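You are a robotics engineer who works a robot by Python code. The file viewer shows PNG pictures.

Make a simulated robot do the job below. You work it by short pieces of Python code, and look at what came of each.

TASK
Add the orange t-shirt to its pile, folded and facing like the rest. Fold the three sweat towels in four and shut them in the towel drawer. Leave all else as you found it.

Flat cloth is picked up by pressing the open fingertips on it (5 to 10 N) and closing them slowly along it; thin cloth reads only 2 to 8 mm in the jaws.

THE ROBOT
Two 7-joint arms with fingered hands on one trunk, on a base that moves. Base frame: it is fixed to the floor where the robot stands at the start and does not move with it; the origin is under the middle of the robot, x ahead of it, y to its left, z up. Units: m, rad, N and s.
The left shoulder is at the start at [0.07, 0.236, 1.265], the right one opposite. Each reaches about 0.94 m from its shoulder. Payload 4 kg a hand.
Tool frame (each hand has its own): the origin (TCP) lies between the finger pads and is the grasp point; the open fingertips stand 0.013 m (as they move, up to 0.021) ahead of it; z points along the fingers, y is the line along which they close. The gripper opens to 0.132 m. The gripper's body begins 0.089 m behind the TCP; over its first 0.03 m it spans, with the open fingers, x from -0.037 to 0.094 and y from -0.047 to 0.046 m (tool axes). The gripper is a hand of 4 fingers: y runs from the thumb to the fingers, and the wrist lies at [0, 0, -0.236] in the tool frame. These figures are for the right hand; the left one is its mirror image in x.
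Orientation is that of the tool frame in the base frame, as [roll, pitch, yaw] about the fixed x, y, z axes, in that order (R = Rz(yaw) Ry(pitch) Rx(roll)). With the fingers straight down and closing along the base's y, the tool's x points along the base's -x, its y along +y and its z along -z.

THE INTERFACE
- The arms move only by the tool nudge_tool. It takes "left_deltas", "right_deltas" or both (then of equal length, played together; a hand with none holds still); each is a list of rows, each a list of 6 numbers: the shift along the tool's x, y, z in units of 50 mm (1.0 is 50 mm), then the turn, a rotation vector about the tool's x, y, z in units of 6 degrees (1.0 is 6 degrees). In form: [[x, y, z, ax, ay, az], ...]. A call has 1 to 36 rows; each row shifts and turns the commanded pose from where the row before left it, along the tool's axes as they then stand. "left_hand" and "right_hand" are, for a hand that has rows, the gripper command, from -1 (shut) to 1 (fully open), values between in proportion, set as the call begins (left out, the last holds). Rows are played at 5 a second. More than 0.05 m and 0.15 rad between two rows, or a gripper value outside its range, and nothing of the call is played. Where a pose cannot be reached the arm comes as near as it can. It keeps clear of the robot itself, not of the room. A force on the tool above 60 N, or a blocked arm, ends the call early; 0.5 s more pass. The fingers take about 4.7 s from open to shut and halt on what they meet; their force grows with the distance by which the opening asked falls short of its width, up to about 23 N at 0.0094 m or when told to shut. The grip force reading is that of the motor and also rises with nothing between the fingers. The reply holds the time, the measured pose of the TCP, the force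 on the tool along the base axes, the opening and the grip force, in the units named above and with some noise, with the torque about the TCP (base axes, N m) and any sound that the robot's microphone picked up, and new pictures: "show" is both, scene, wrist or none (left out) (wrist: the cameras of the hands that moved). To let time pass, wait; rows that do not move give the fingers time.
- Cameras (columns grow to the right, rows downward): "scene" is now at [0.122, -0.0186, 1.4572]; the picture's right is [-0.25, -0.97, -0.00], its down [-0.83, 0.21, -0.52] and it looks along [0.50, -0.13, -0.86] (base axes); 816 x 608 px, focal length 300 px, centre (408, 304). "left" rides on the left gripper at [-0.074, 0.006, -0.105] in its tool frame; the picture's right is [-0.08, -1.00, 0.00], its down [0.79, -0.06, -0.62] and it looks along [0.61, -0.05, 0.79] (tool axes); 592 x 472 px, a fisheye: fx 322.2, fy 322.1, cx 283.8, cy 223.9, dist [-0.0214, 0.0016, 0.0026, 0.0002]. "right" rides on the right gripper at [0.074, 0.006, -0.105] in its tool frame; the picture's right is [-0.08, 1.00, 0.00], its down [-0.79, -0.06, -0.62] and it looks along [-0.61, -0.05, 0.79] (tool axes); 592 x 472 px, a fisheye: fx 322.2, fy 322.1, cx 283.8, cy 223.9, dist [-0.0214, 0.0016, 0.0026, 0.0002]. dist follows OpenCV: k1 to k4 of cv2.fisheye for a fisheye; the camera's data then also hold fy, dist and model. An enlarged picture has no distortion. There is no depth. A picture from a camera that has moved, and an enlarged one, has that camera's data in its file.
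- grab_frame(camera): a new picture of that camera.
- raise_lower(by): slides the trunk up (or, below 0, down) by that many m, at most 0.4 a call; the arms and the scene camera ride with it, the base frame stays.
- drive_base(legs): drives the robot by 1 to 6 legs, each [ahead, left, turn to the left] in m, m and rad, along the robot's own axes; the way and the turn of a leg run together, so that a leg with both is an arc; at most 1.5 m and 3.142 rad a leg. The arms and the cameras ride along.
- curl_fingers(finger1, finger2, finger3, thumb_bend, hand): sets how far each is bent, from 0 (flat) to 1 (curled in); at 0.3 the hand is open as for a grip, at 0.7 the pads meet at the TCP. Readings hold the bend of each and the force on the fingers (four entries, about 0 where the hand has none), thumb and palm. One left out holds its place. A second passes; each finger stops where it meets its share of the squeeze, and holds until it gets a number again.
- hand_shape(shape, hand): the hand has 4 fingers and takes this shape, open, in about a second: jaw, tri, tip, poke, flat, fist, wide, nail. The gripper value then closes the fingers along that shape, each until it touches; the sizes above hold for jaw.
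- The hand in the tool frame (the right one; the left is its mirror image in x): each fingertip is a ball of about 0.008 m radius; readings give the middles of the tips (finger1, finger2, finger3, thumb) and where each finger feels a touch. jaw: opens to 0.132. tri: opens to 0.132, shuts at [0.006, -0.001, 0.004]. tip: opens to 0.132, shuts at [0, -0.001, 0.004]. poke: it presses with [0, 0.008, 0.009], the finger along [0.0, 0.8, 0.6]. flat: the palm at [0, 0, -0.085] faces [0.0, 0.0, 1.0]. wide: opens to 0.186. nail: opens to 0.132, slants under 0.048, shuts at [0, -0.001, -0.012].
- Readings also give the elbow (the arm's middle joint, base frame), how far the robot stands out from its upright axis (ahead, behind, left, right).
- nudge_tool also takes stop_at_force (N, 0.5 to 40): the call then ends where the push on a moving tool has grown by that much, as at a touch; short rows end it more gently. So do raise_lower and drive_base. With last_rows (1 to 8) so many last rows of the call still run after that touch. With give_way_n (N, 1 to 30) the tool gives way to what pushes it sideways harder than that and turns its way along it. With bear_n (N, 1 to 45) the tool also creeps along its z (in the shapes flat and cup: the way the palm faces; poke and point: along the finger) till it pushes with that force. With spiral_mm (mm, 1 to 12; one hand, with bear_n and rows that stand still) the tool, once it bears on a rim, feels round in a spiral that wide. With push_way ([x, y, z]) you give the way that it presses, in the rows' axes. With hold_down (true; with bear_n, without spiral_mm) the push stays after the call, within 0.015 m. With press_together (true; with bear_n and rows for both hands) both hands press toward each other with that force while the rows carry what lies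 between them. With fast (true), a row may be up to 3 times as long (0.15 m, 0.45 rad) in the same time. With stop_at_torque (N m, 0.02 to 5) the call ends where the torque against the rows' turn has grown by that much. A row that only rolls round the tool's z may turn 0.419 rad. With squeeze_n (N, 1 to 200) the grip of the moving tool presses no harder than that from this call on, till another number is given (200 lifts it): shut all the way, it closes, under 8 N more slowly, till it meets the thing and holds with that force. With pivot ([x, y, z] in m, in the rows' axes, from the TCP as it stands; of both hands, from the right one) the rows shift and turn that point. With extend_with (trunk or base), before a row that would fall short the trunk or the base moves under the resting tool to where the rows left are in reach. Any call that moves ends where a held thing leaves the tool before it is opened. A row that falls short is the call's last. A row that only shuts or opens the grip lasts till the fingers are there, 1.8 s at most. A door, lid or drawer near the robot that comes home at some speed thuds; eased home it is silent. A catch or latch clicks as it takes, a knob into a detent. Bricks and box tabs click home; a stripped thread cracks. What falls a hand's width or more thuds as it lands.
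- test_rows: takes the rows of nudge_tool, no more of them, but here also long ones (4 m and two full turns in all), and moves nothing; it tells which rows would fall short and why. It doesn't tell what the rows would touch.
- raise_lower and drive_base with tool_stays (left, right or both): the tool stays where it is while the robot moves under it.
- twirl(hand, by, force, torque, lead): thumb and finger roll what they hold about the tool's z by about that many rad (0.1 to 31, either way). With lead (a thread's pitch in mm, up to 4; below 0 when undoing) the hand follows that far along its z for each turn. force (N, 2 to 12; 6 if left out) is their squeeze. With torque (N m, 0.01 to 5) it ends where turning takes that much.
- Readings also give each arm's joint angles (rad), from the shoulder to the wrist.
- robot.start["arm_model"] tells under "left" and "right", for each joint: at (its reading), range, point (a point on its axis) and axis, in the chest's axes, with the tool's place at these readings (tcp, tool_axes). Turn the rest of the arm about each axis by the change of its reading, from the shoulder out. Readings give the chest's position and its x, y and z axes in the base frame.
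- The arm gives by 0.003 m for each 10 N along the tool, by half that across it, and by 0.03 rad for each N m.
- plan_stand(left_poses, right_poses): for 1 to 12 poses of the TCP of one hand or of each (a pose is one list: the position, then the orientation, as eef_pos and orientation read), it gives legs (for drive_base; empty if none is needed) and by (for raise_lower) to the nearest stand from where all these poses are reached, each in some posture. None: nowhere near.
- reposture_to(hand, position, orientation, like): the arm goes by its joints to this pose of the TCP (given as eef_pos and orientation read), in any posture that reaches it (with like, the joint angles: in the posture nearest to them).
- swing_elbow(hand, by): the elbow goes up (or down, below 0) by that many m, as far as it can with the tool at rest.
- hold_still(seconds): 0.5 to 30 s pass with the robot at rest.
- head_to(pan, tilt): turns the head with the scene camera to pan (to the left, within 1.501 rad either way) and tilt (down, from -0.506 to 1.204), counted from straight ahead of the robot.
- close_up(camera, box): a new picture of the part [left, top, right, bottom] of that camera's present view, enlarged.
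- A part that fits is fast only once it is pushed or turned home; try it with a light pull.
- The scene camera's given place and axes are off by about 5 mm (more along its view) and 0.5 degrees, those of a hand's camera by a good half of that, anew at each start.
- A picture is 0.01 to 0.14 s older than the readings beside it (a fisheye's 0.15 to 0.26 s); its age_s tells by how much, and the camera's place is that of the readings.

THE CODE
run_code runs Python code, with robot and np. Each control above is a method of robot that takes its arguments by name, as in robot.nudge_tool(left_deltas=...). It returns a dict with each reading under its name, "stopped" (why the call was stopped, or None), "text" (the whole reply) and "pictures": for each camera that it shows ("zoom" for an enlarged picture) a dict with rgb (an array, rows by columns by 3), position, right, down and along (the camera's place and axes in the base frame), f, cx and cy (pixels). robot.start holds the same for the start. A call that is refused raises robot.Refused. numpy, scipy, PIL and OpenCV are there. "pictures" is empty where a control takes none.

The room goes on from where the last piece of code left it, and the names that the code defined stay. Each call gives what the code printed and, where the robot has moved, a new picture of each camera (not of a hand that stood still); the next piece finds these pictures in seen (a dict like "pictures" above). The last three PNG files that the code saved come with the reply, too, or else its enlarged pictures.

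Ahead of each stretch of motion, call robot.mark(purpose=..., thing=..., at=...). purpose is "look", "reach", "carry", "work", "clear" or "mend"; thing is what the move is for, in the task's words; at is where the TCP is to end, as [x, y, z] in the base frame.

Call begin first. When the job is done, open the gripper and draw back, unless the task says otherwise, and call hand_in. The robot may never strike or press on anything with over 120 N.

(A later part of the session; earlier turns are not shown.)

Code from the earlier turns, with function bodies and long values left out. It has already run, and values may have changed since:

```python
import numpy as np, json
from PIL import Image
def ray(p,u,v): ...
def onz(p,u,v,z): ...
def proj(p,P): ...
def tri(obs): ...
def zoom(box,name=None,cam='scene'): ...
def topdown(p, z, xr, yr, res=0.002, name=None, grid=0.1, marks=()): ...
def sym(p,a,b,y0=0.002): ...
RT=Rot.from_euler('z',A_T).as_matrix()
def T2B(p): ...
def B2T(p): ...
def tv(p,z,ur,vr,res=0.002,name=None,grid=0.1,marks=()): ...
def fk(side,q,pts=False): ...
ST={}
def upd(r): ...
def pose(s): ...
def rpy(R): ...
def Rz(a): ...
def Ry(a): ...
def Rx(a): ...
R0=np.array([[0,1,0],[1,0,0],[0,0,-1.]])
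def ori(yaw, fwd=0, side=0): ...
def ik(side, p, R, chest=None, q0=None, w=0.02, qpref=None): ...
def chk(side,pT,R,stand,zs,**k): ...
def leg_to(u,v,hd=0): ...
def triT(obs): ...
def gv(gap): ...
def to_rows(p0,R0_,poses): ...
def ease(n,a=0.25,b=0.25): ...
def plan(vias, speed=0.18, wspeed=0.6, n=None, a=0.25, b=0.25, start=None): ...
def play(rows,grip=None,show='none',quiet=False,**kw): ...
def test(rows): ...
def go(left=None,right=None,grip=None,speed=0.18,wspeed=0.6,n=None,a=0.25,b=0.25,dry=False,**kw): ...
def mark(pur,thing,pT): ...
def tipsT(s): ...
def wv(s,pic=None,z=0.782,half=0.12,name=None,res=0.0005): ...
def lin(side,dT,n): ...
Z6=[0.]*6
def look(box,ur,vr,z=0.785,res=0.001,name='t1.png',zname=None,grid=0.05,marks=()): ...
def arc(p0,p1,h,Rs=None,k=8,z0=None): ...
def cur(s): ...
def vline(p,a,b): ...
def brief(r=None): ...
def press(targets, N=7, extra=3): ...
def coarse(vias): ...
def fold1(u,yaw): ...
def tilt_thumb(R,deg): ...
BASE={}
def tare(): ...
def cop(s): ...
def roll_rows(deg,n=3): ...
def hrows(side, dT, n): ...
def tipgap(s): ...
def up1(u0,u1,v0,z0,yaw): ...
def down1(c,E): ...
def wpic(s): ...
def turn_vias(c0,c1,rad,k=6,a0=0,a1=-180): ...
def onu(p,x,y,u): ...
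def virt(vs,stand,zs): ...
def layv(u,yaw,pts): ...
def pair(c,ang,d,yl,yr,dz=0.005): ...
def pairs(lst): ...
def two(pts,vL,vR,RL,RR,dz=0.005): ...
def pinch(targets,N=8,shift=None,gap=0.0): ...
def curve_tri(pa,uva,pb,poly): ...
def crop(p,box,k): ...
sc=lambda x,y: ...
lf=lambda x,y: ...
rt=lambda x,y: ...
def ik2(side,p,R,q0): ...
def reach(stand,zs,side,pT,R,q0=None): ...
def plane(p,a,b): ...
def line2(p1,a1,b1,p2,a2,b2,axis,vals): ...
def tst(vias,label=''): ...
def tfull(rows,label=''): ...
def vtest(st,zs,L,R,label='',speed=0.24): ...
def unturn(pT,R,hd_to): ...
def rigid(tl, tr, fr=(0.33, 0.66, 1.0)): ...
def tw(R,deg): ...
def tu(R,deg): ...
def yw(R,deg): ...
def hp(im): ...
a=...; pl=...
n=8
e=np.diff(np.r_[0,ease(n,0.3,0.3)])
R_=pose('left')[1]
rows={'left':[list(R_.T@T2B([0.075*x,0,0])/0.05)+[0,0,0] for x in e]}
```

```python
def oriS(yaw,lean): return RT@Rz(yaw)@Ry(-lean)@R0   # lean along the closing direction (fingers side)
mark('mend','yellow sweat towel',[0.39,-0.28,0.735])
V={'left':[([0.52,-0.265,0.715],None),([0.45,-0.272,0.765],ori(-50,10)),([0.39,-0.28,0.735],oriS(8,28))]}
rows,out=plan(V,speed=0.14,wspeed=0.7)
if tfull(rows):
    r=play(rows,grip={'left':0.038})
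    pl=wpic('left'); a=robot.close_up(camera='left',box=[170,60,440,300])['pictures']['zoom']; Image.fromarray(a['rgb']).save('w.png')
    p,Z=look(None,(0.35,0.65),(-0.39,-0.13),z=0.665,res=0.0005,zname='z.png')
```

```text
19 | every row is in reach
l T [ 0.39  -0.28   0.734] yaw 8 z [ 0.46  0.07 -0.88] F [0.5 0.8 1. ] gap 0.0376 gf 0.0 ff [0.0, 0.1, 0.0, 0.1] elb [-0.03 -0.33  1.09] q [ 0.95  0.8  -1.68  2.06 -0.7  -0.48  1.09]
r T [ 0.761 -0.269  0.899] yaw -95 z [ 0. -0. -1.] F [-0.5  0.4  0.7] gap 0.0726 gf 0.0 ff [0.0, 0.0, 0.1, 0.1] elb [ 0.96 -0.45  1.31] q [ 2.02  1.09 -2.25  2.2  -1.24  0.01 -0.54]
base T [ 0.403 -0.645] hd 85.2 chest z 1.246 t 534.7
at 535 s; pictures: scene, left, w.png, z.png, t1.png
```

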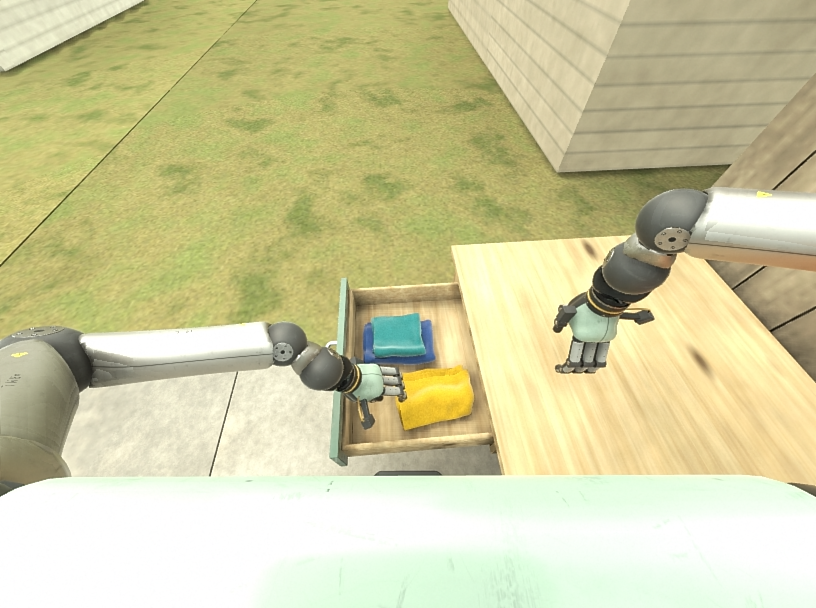

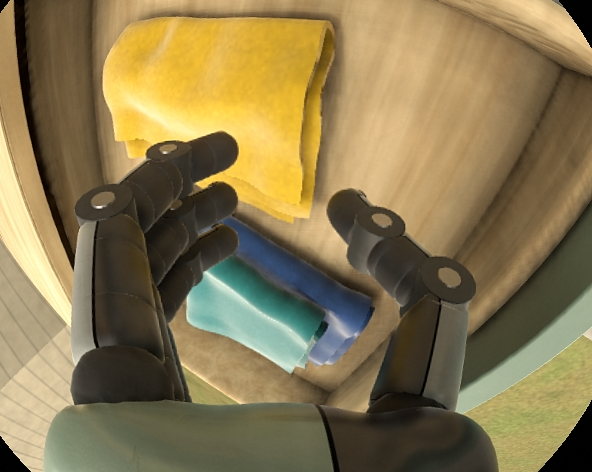

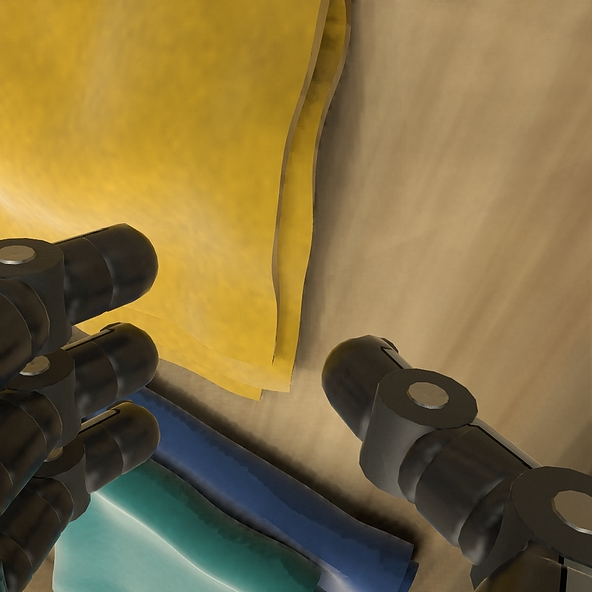

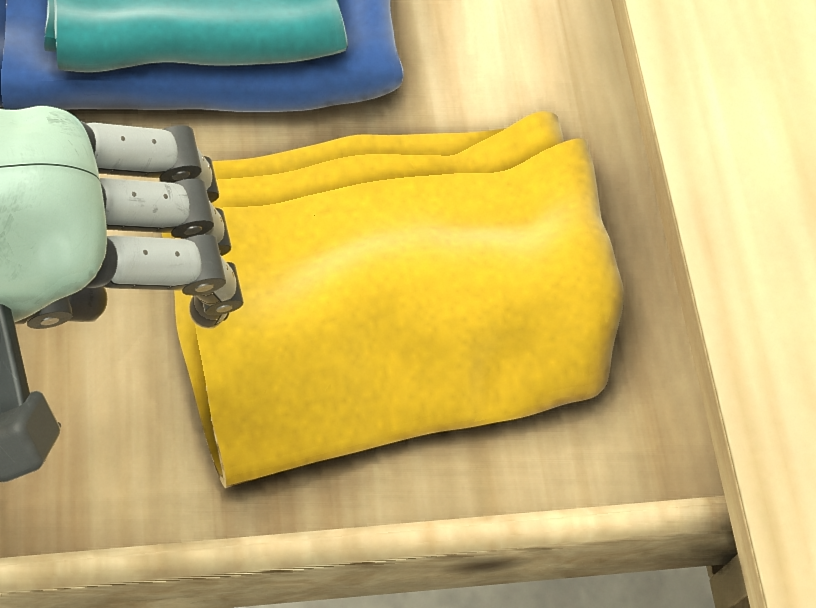

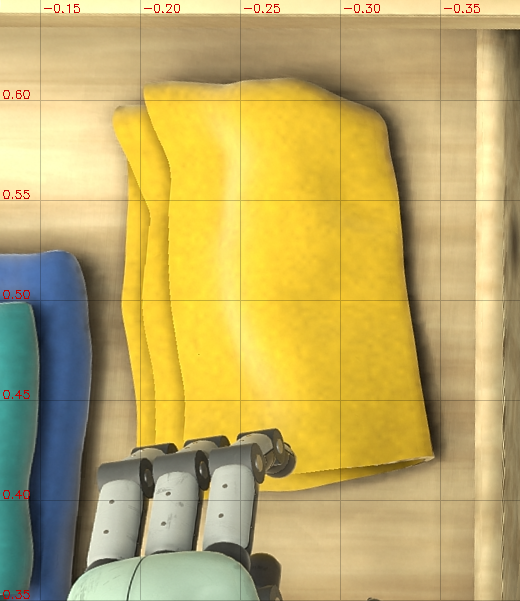

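```python
tv([pl,a],0.668,(0.35,0.5),(-0.36,-0.18),0.0003,'t2.png',0.01)
RS=oriS(8,28)
th=np.array(ST['left_fingertips'][3]); off=RT.T@RS@th; print(off)
e_=0.404
P0=np.array([e_-0.017,-0.271,0.655])-off
rows,out=plan({'left':[(P0,RS)]},speed=0.07,b=0.4)
if tfull(rows):
    tare(); r=play(rows)
    pl=wpic('left'); a=robot.close_up(camera='left',box=[200,90,440,300])['pictures']['zoom']; Image.fromarray(a['rgb']).save('w.png')
    Z=zoom([360,360,450,440],'z.png'); print(tipsT('left'))
```

```text
[-0.0234167  -0.00369493 -0.01634061]
 7 | every row is in reach
l T [ 0.411 -0.268  0.672] yaw 8 z [ 0.46  0.07 -0.88] F [0.2 0.8 1. ] gap 0.0376 gf 0.0 ff [0.0, 0.1, 0.1, 0.0] elb [-0.   -0.33  1.05] q [ 0.86  0.68 -1.7   1.84 -0.58 -0.45  0.96]
r T [ 0.761 -0.269  0.899] yaw -95 z [ 0. -0. -1.] F [-0.5  0.2  0.3] gap 0.0726 gf 0.0 ff [0.0, 0.0, 0.0, 0.0] elb [ 0.96 -0.45  1.31] q [ 2.02  1.09 -2.25  2.2  -1.24  0.01 -0.54]
base T [ 0.403 -0.645] hd 85.2 chest z 1.246 t 536.4
[array([ 0.44066161, -0.28598391,  0.67952947]), array([ 0.43699393, -0.26358023,  0.68059396]), array([ 0.43490341, -0.24155215,  0.68030511]), array([ 0.38740639, -0.27140206,  0.65550842])]
at 536 s; pictures: scene, left, t2.png, w.png, z.png
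```

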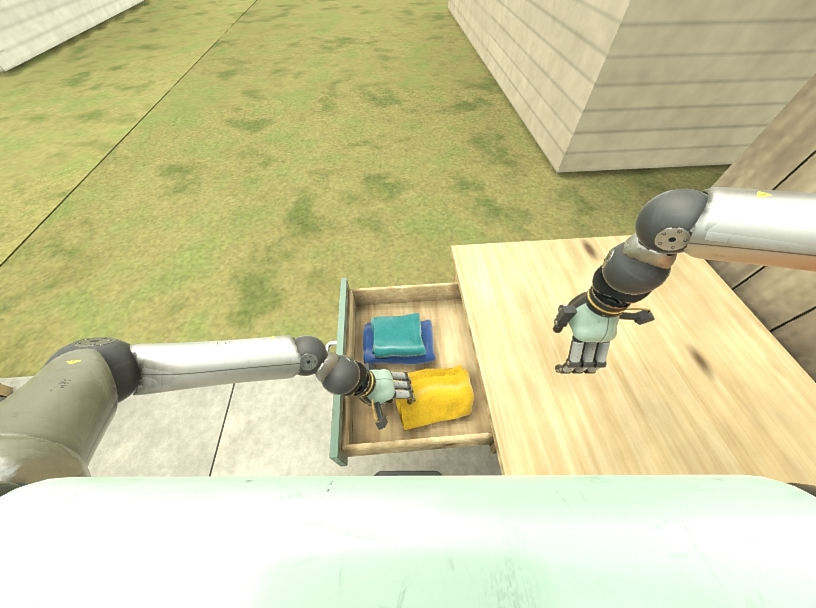

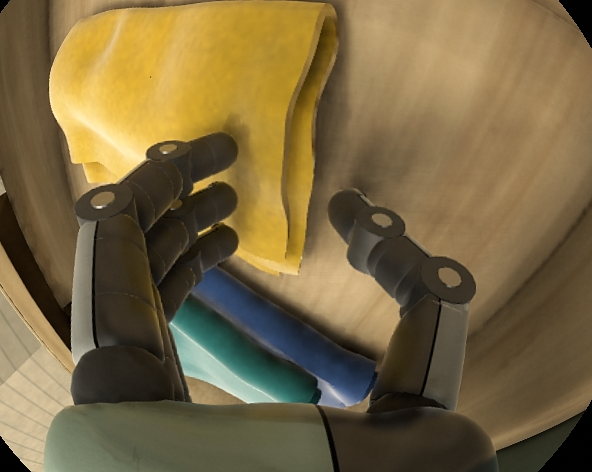

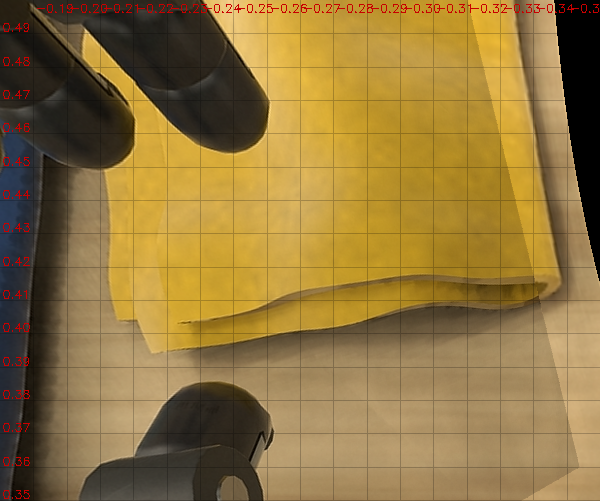

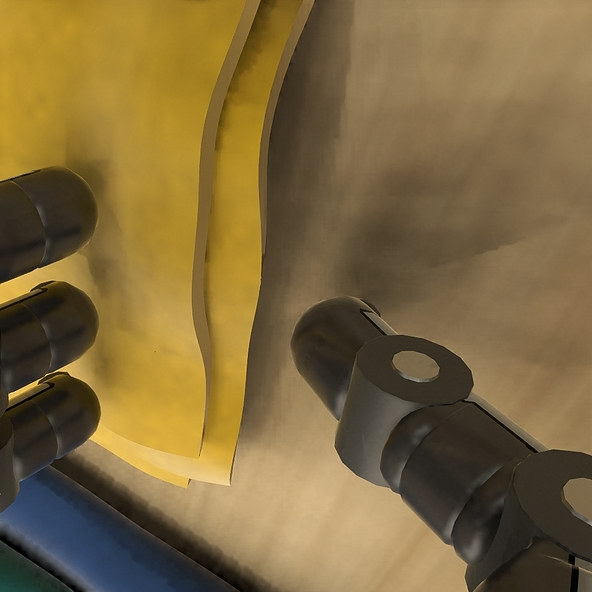

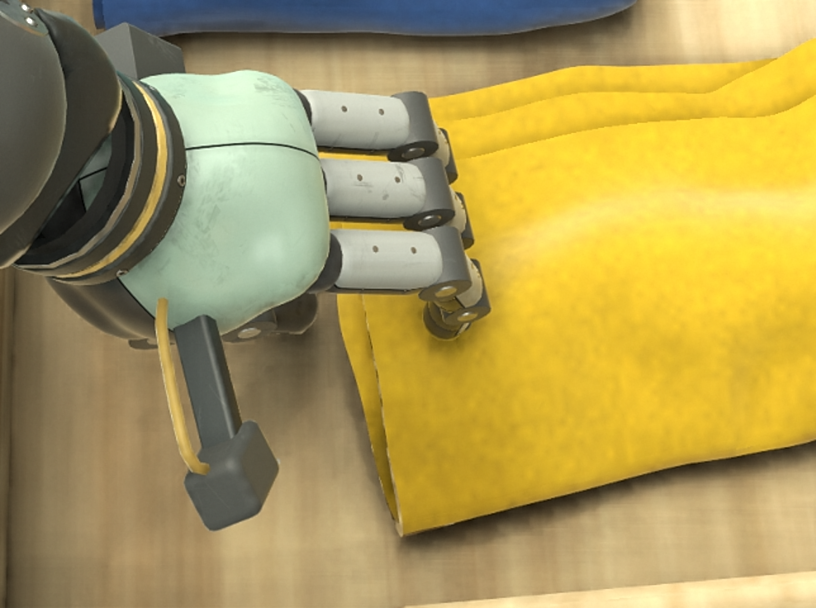

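```python
RS=oriS(8,30)
offg=lambda g: RT.T@RS@np.array([0,-(g/2+0.0095),0.0035])
o=offg(0.057)
d=np.array([np.cos(np.radians(8)),np.sin(np.radians(8)),0])
T0=np.array([0.387,-0.272,0.6535])
rows,out=plan({'left':[(T0-o,RS)]},n=4,a=0.01,b=0.01)
r=play(rows,grip={'left':0.057},quiet=True)
print(tipsT('left')[3].round(4),ST['left_contact_force'])
rows,out=plan({'left':[(T0+0.024*d-o,RS),(T0+0.027*d+[0,0,0.007]-o,RS),(T0+0.029*d+[0,0,0.021]-o,RS)]},speed=0.035)
r=play(rows); print(tipsT('left')[3].round(4))
a=robot.close_up(camera='left',box=[200,90,440,300])['pictures']['zoom']; Image.fromarray(a['rgb']).save('w.png')
```

```text
[ 0.3861 -0.272   0.6543] [0.2, 0.8, 0.7]
l T [ 0.447 -0.263  0.697] yaw 8 z [ 0.5   0.07 -0.86] F [0.1 0.8 0.8] gap 0.0561 gf 0.0 ff [0.1, 0.1, 0.0, 0.1] elb [ 0.02 -0.32  1.06] q [ 0.89  0.63 -1.68  1.85 -0.61 -0.46  1.02]
r T [ 0.761 -0.269  0.899] yaw -95 z [ 0. -0. -1.] F [-0.3  0.2  0.5] gap 0.0726 gf 0.1 ff [0.0, 0.0, 0.1, 0.0] elb [ 0.96 -0.45  1.31] q [ 2.02  1.09 -2.25  2.2  -1.24  0.01 -0.54]
base T [ 0.403 -0.645] hd 85.2 chest z 1.2468 t 539.7
[ 0.4161 -0.2673  0.6752]
at 540 s; pictures: scene, left, w.png
```

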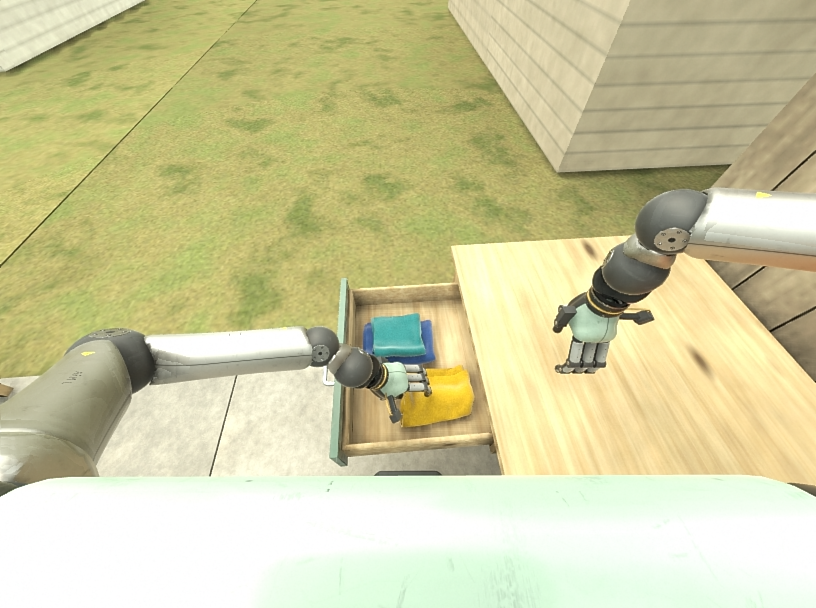

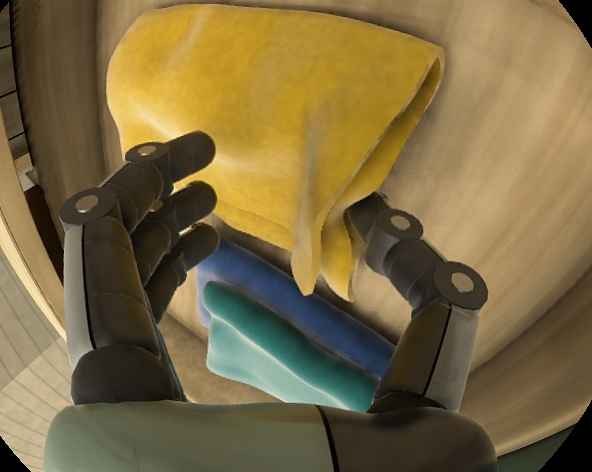

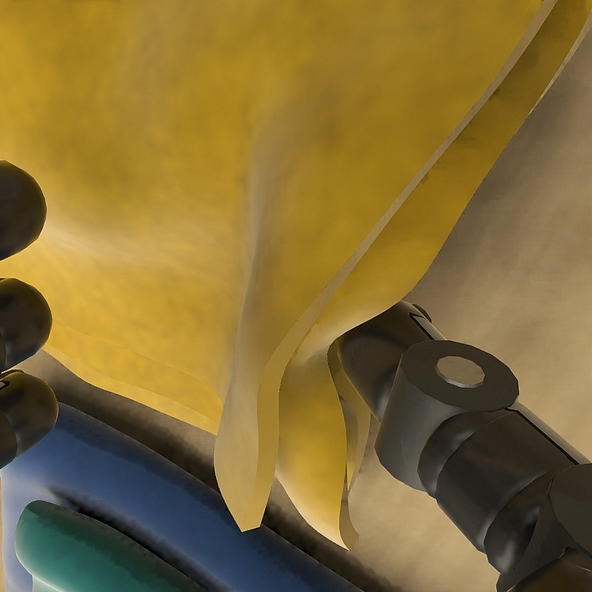

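```python
a=robot.close_up(camera='left',box=[280,140,420,310])['pictures']['zoom']; Image.fromarray(a['rgb']).resize((900,900),Image.LANCZOS).save('w.png')
Z=zoom([375,355,455,435],'z.png')
b=robot.close_up(camera='right',box=[240,240,400,350])['pictures']['zoom']; Image.fromarray(b['rgb']).save('w2.png')
```

```text
at 540 s; pictures: w.png, z.png, w2.png
```

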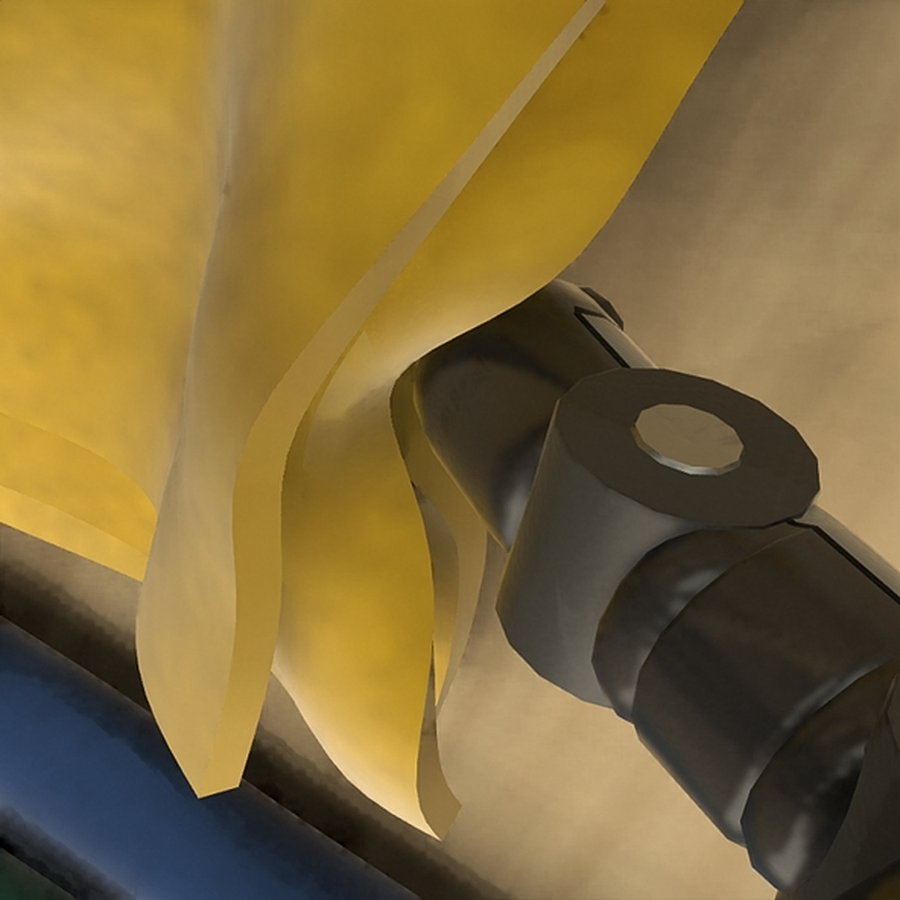

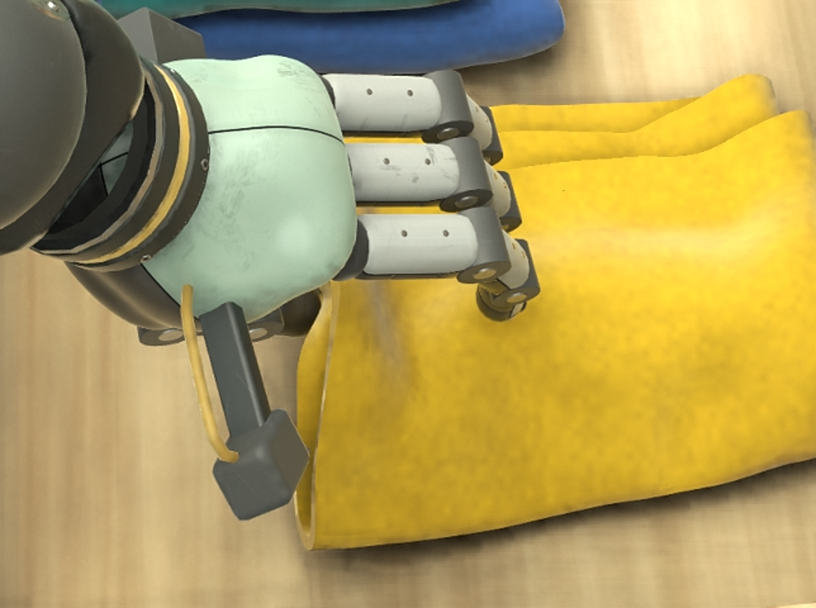

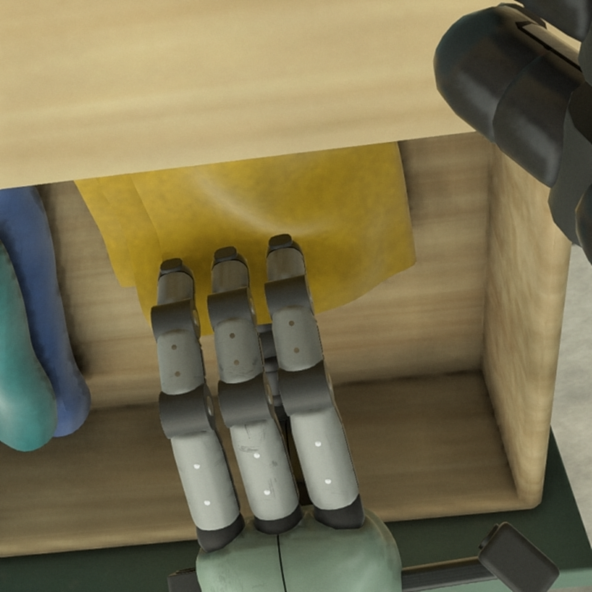

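```python
for P_ in ([0.412,-0.21,0.65],[0.416,-0.24,0.652],[0.418,-0.265,0.658]): print(proj(a,T2B(P_)[None])[0]*900/592)
r=play({'left':lin('left',[0.002,0,-0.005],5)+[Z6]*7},grip={'left':0.0})
print(tipgap('left'))
a=robot.close_up(camera='left',box=[180,60,420,310])['pictures']['zoom']; Image.fromarray(a['rgb']).resize((900,900),Image.LANCZOS).save('w.png')
```

```text
[454.02475775 651.49728321]
[510.03799255 464.45073242]
[567.93600137 295.98815926]
l T [ 0.449 -0.264  0.691] yaw 8 z [ 0.5   0.07 -0.86] F [0.3 0.8 0.8] gap 0.0 gf 23.3 ff [0.1, 0.0, 0.1, 0.0] elb [ 0.02 -0.32  1.05] q [ 0.88  0.62 -1.68  1.83 -0.6  -0.46  1.01]
r T [ 0.761 -0.269  0.899] yaw -95 z [ 0. -0. -1.] F [-0.3  0.3  0.6] gap 0.0726 gf 0.0 ff [0.0, 0.0, 0.0, 0.0] elb [ 0.96 -0.45  1.31] q [ 2.02  1.09 -2.25  2.2  -1.24  0.01 -0.54]
base T [ 0.403 -0.645] hd 85.2 chest z 1.2468 t 542.6
0.0237
at 543 s; pictures: scene, left, w.png
```

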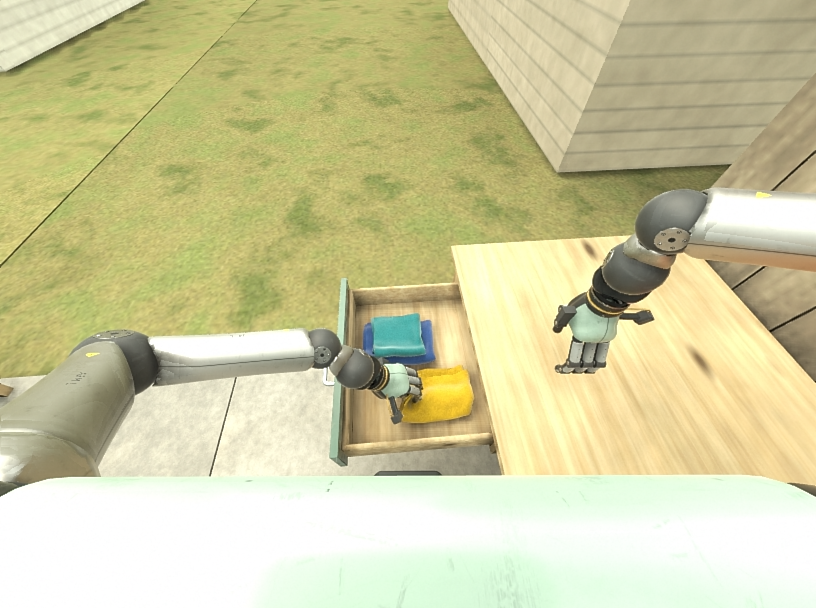

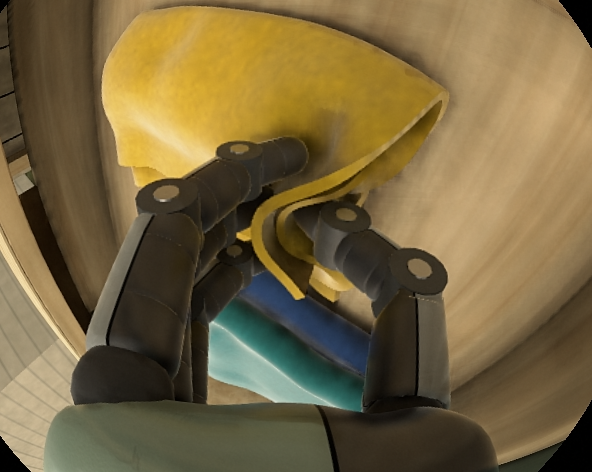

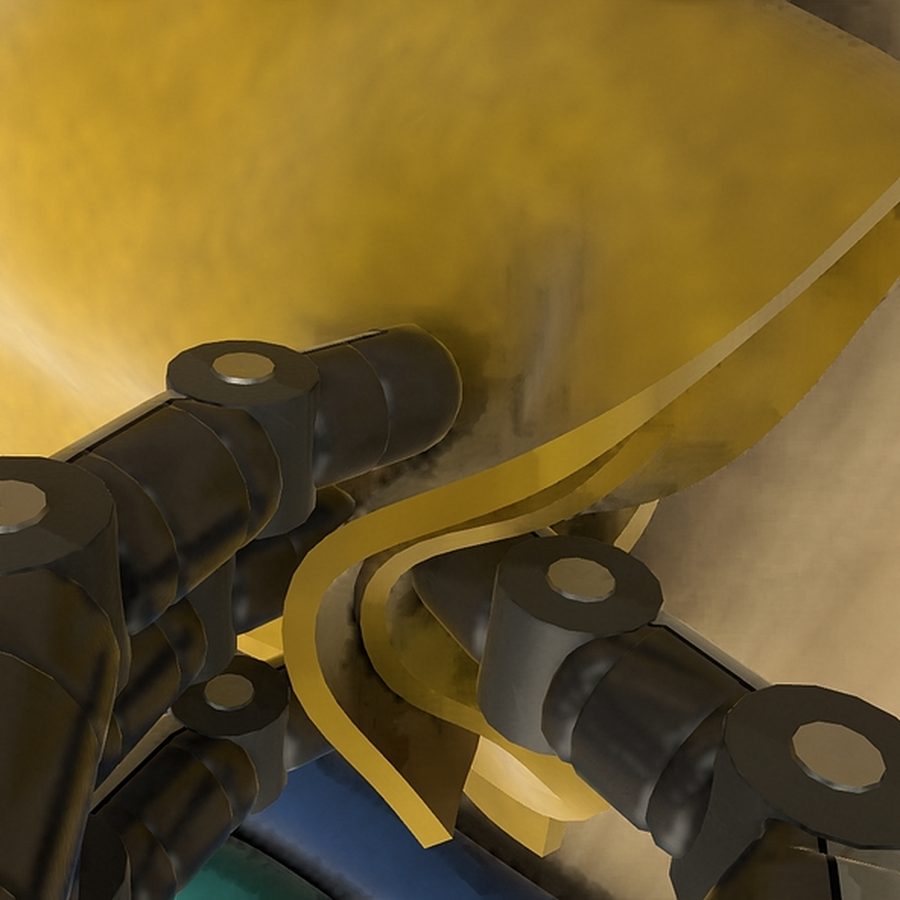

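```python
print(ST['left_bend'],ST['left_fingertips'])
mark('mend','yellow sweat towel',[0.535,-0.262,0.825])
rows,out=plan({'left':[([0.475,-0.263,0.745],oriS(6,24)),([0.535,-0.262,0.825],oriS(3,12))]},speed=0.10)
if tfull(rows):
    r=play(rows); print(tipgap('left'))
    Z=zoom([370,330,490,440],'z.png')
```

```text
[0.72, 0.69, 0.72, 0.69] [[-0.0239, 0.0008, 0.0051], [-0.0004, 0.0095, 0.0059], [0.0238, 0.0024, 0.0035], [-0.0001, -0.0142, 0.0056]]
 11 | every row is in reach
l T [ 0.535 -0.262  0.825] yaw 3 z [ 0.21  0.01 -0.98] F [0.1 0.8 0.4] gap 0.0 gf 22.8 ff [0.0, 0.0, 0.1, 0.1] elb [ 0.19 -0.22  1.16] q [ 1.34  0.13 -1.68  1.79 -1.27 -0.3   1.74]
r T [ 0.761 -0.269  0.899] yaw -95 z [ 0. -0. -1.] F [-0.5  0.4  0.5] gap 0.0726 gf 0.0 ff [0.1, 0.0, 0.1, 0.0] elb [ 0.96 -0.45  1.31] q [ 2.02  1.09 -2.25  2.2  -1.24  0.01 -0.53]
base T [ 0.403 -0.645] hd 85.2 chest z 1.2453 t 545.5
0.0225
at 546 s; pictures: scene, left, z.png
```

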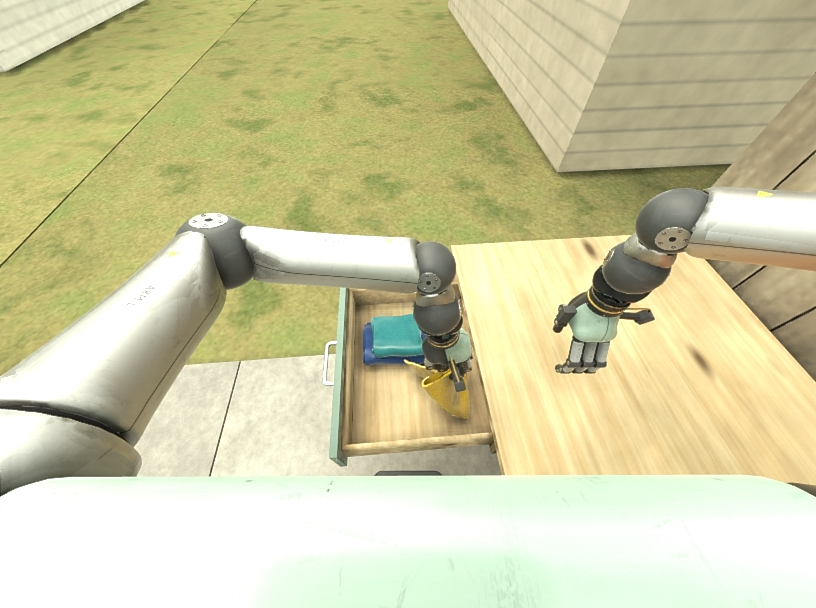

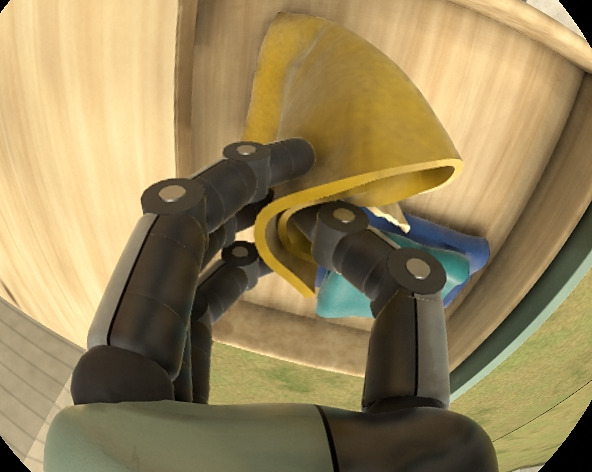

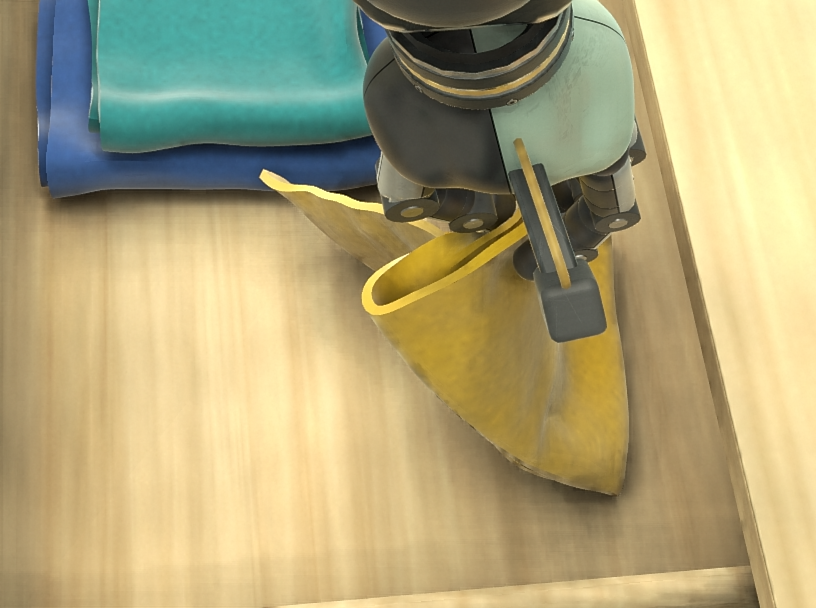

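```python
a=robot.close_up(camera='left',box=[230,0,490,310])['pictures']['zoom']; Image.fromarray(a['rgb']).resize((900,900),Image.LANCZOS).save('w.png')
Z=zoom([395,350,485,425],'z.png')
b=robot.close_up(camera='right',box=[200,200,420,380])['pictures']['zoom']; Image.fromarray(b['rgb']).resize((900,900),Image.LANCZOS).save('w2.png')
```

```text
at 546 s; pictures: w.png, z.png, w2.png
```

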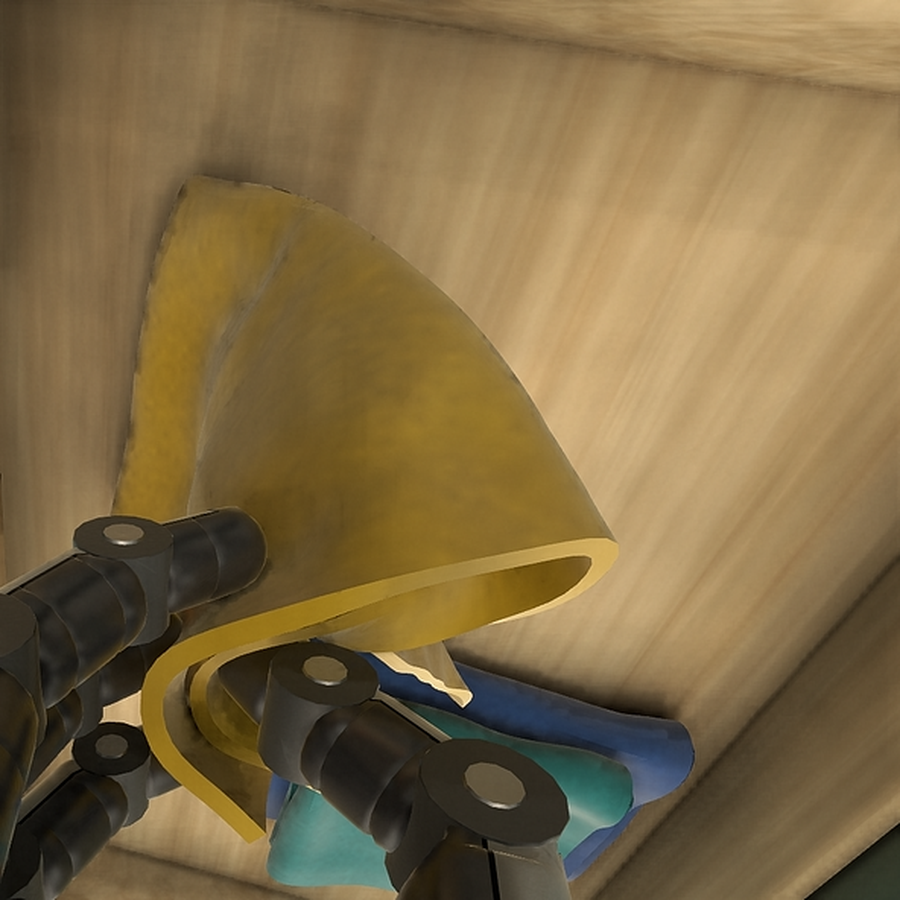

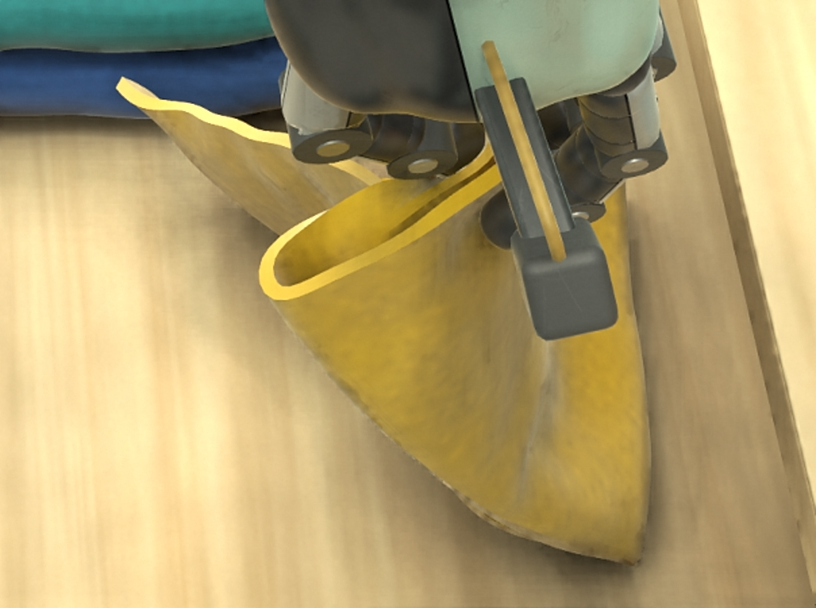

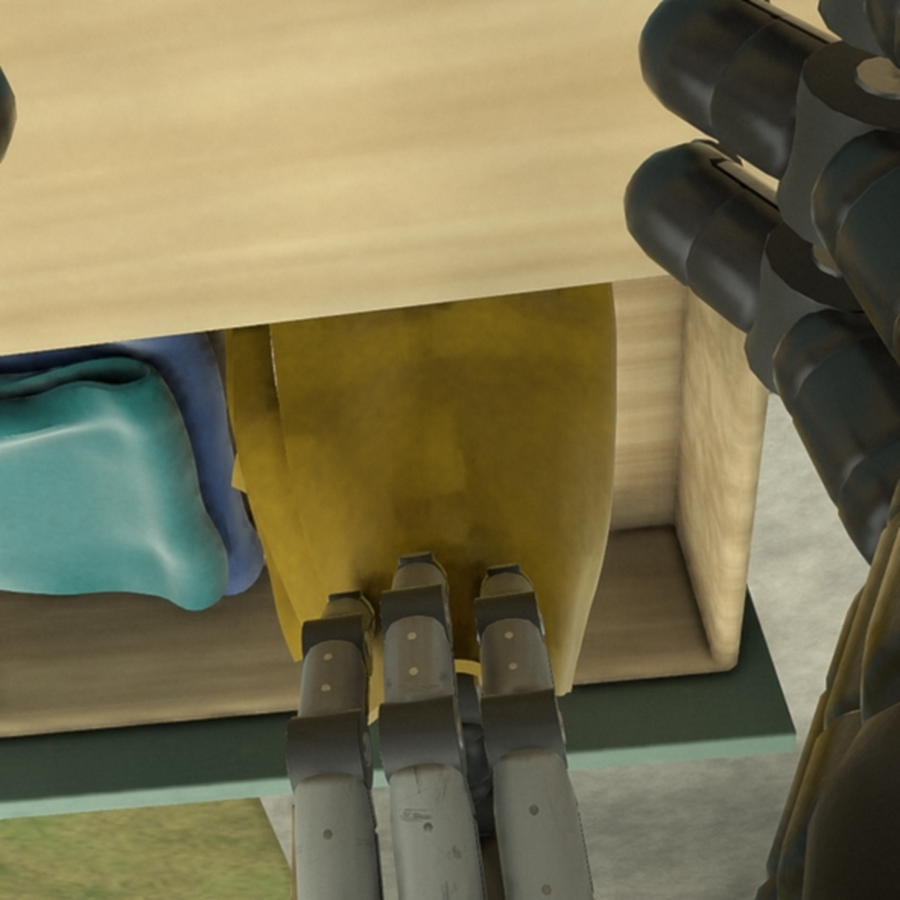

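```python
k=592/900
print('loose corner',triT([(Z,121,83),(a,467*k,698*k)]))
print('upper fold corner',triT([(Z,268,288),(a,613*k,545*k)]))
print('closed corner',triT([(Z,638,565),(a,190*k,178*k)]))
print(ST['left_bend'],ST['left_fingertips'])
```

```text
loose corner (array([ 0.4362, -0.1746,  0.6921]), array([0.0018, 0.0018]))
upper fold corner (array([ 0.4685, -0.2928,  0.8119]), array([0.0021, 0.0021]))
closed corner (array([ 0.5851, -0.3326,  0.6571]), array([0.0007, 0.0007]))
[0.74, 0.69, 0.74, 0.69] [[-0.0223, -0.0027, 0.0042], [-0.0001, 0.01, 0.0054], [0.0231, -0.0021, 0.0021], [-0.0001, -0.0125, 0.0041]]
at 546 s; pictures: none, as the robot has not moved
```

```python
r=robot.curl_fingers(finger1=0.685,finger3=0.685,hand='left'); brief(r); print(ST['left_bend'],ST['left_fingertips'],tipgap('left'))
Z=zoom([385,345,485,430],'z.png')
```

```text
l T [ 0.535 -0.262  0.825] yaw 3 z [ 0.21  0.01 -0.98] F [0.2 0.8 0.4] gap 0.0147 gf 0.0 ff [0.0, 0.0, 0.0, 0.0] elb [ 0.19 -0.22  1.16] q [ 1.34  0.13 -1.68  1.79 -1.27 -0.3   1.74]
r T [ 0.761 -0.269  0.898] yaw -95 z [-0. -0. -1.] F [-0.6  0.2  0.4] gap 0.0726 gf 0.1 ff [0.1, 0.0, 0.0, 0.0] elb [ 0.96 -0.45  1.31] q [ 2.02  1.09 -2.25  2.2  -1.24  0.01 -0.53]
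base T [ 0.403 -0.645] hd 85.2 chest z 1.2454 t 547.0
[0.69, 0.67, 0.68, 0.71] [[-0.0229, 0.01, 0.0049], [0.0004, 0.0116, 0.006], [0.0233, 0.0113, 0.0051], [0.0003, -0.0082, 0.0033]] 0.0198
at 548 s; pictures: scene, left, z.png
```

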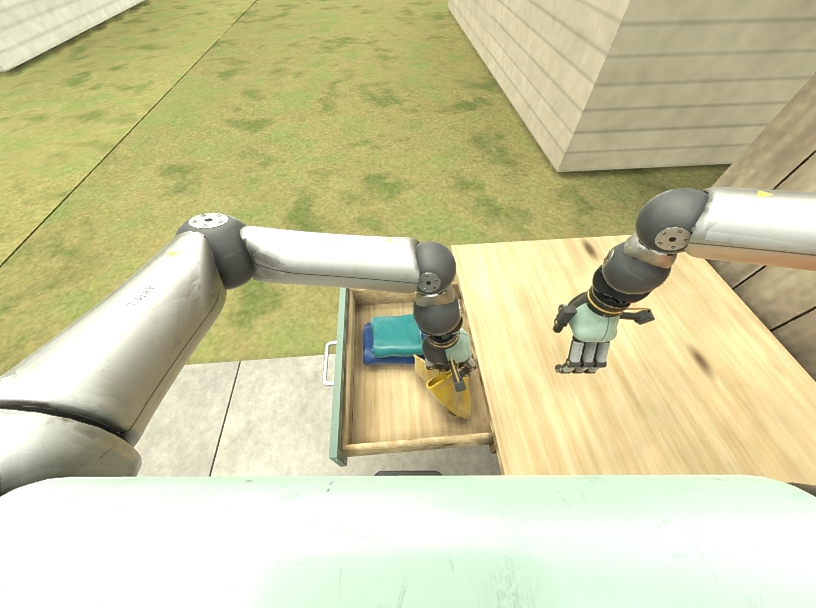

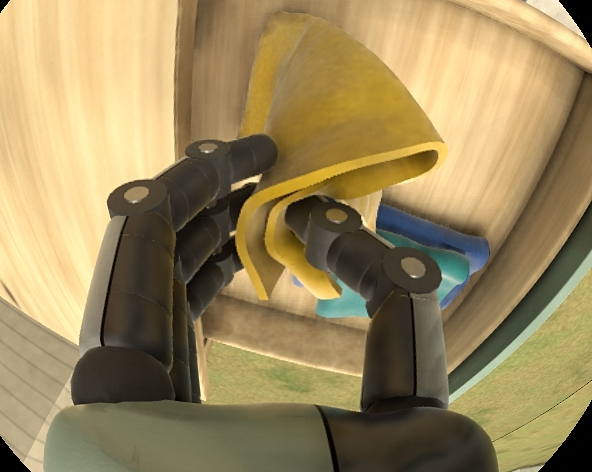

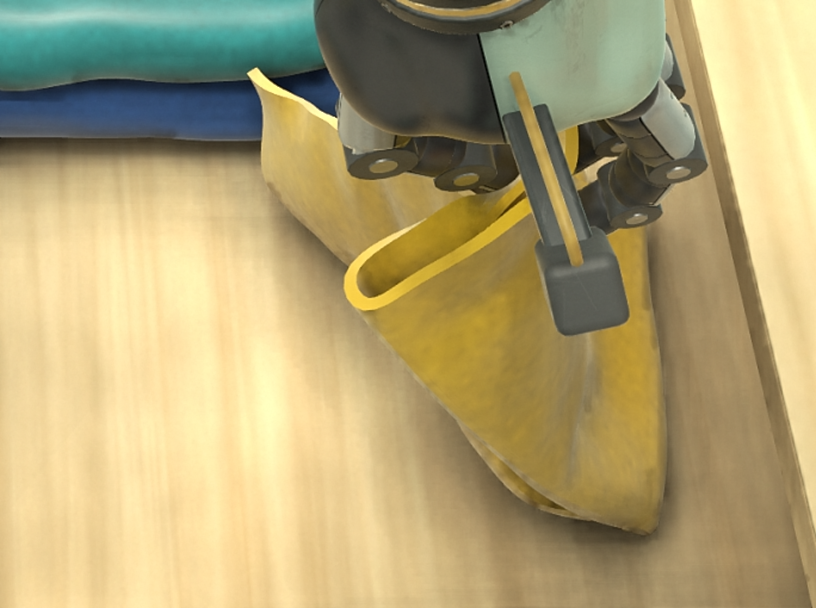

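```python
a=robot.close_up(camera='left',box=[220,120,420,320])['pictures']['zoom']; Image.fromarray(a['rgb']).resize((900,900),Image.LANCZOS).save('w.png')
b=robot.close_up(camera='right',box=[220,230,400,380])['pictures']['zoom']; Image.fromarray(b['rgb']).resize((900,900),Image.LANCZOS).save('w2.png')
print(r['text'])
```

```text
t: 547.0
left_eef_pos: [0.5638, -0.1911, 0.8248]
left_orientation: [2.93, 0.002, 1.756]
left_contact_force: [0.1, 0.8, 0.4]
left_mean force: [0.09, 0.79, 0.33]
left_torque: [-0.1, 0.0, -0.03]
left_finger_gap: 0.0147
left_gripper_force: 0.0
left_shape: fingers
left_bend: [0.69, 0.67, 0.68, 0.71]
left_finger forces: [0.0, 0.0, 0.0, 0.0, 0.0, 0.1]
left_fingertips: [[-0.0229, 0.01, 0.0049], [0.0004, 0.0116, 0.006], [0.0233, 0.0113, 0.0051], [0.0003, -0.0082, 0.0033]]
left_joint angles: [1.34, 0.127, -1.681, 1.789, -1.269, -0.297, 1.744]
left_elbow: [0.218, -0.1952, 1.1629]
right_eef_pos: [0.7896, -0.1695, 0.8985]
right_orientation: [3.138, 0.0, 0.045]
right_contact_force: [-0.6, 0.1, 0.4]
right_mean force: [-0.52, 0.23, 0.47]
right_torque: [-0.01, -0.09, 0.01]
right_finger_gap: 0.0726
right_gripper_force: 0.1
right_shape: jaw
right_bend: [0.48, 0.48, 0.48, 0.48]
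right_finger forces: [0.1, 0.0, 0.0, 0.0, 0.0, 0.0]
right_fingertips: [[0.0231, 0.0442, 0.0049], [0.0002, 0.0441, 0.0048], [-0.0225, 0.0432, 0.0058], [-0.0002, -0.0459, 0.0042]]
right_joint angles: [2.023, 1.093, -2.246, 2.199, -1.239, 0.009, -0.532]
right_elbow: [1.0059, -0.3249, 1.3068]
trunk travel left (down, up): [-0.726, 0.214]
robot x, y, heading: [0.4821, -0.5884, 1.616]
stands out: [0.48, 0.29, 0.31, 0.61]
chest position: [0.4867, -0.5873, 1.2454]
chest axes: [[-0.046, 0.9989, -0.0033], [-0.9989, -0.046, 0.0015], [0.0014, 0.0034, 1.0]]
head pan, tilt: [-0.002, 0.949]
at 548 s; pictures: w.png, w2.png
```

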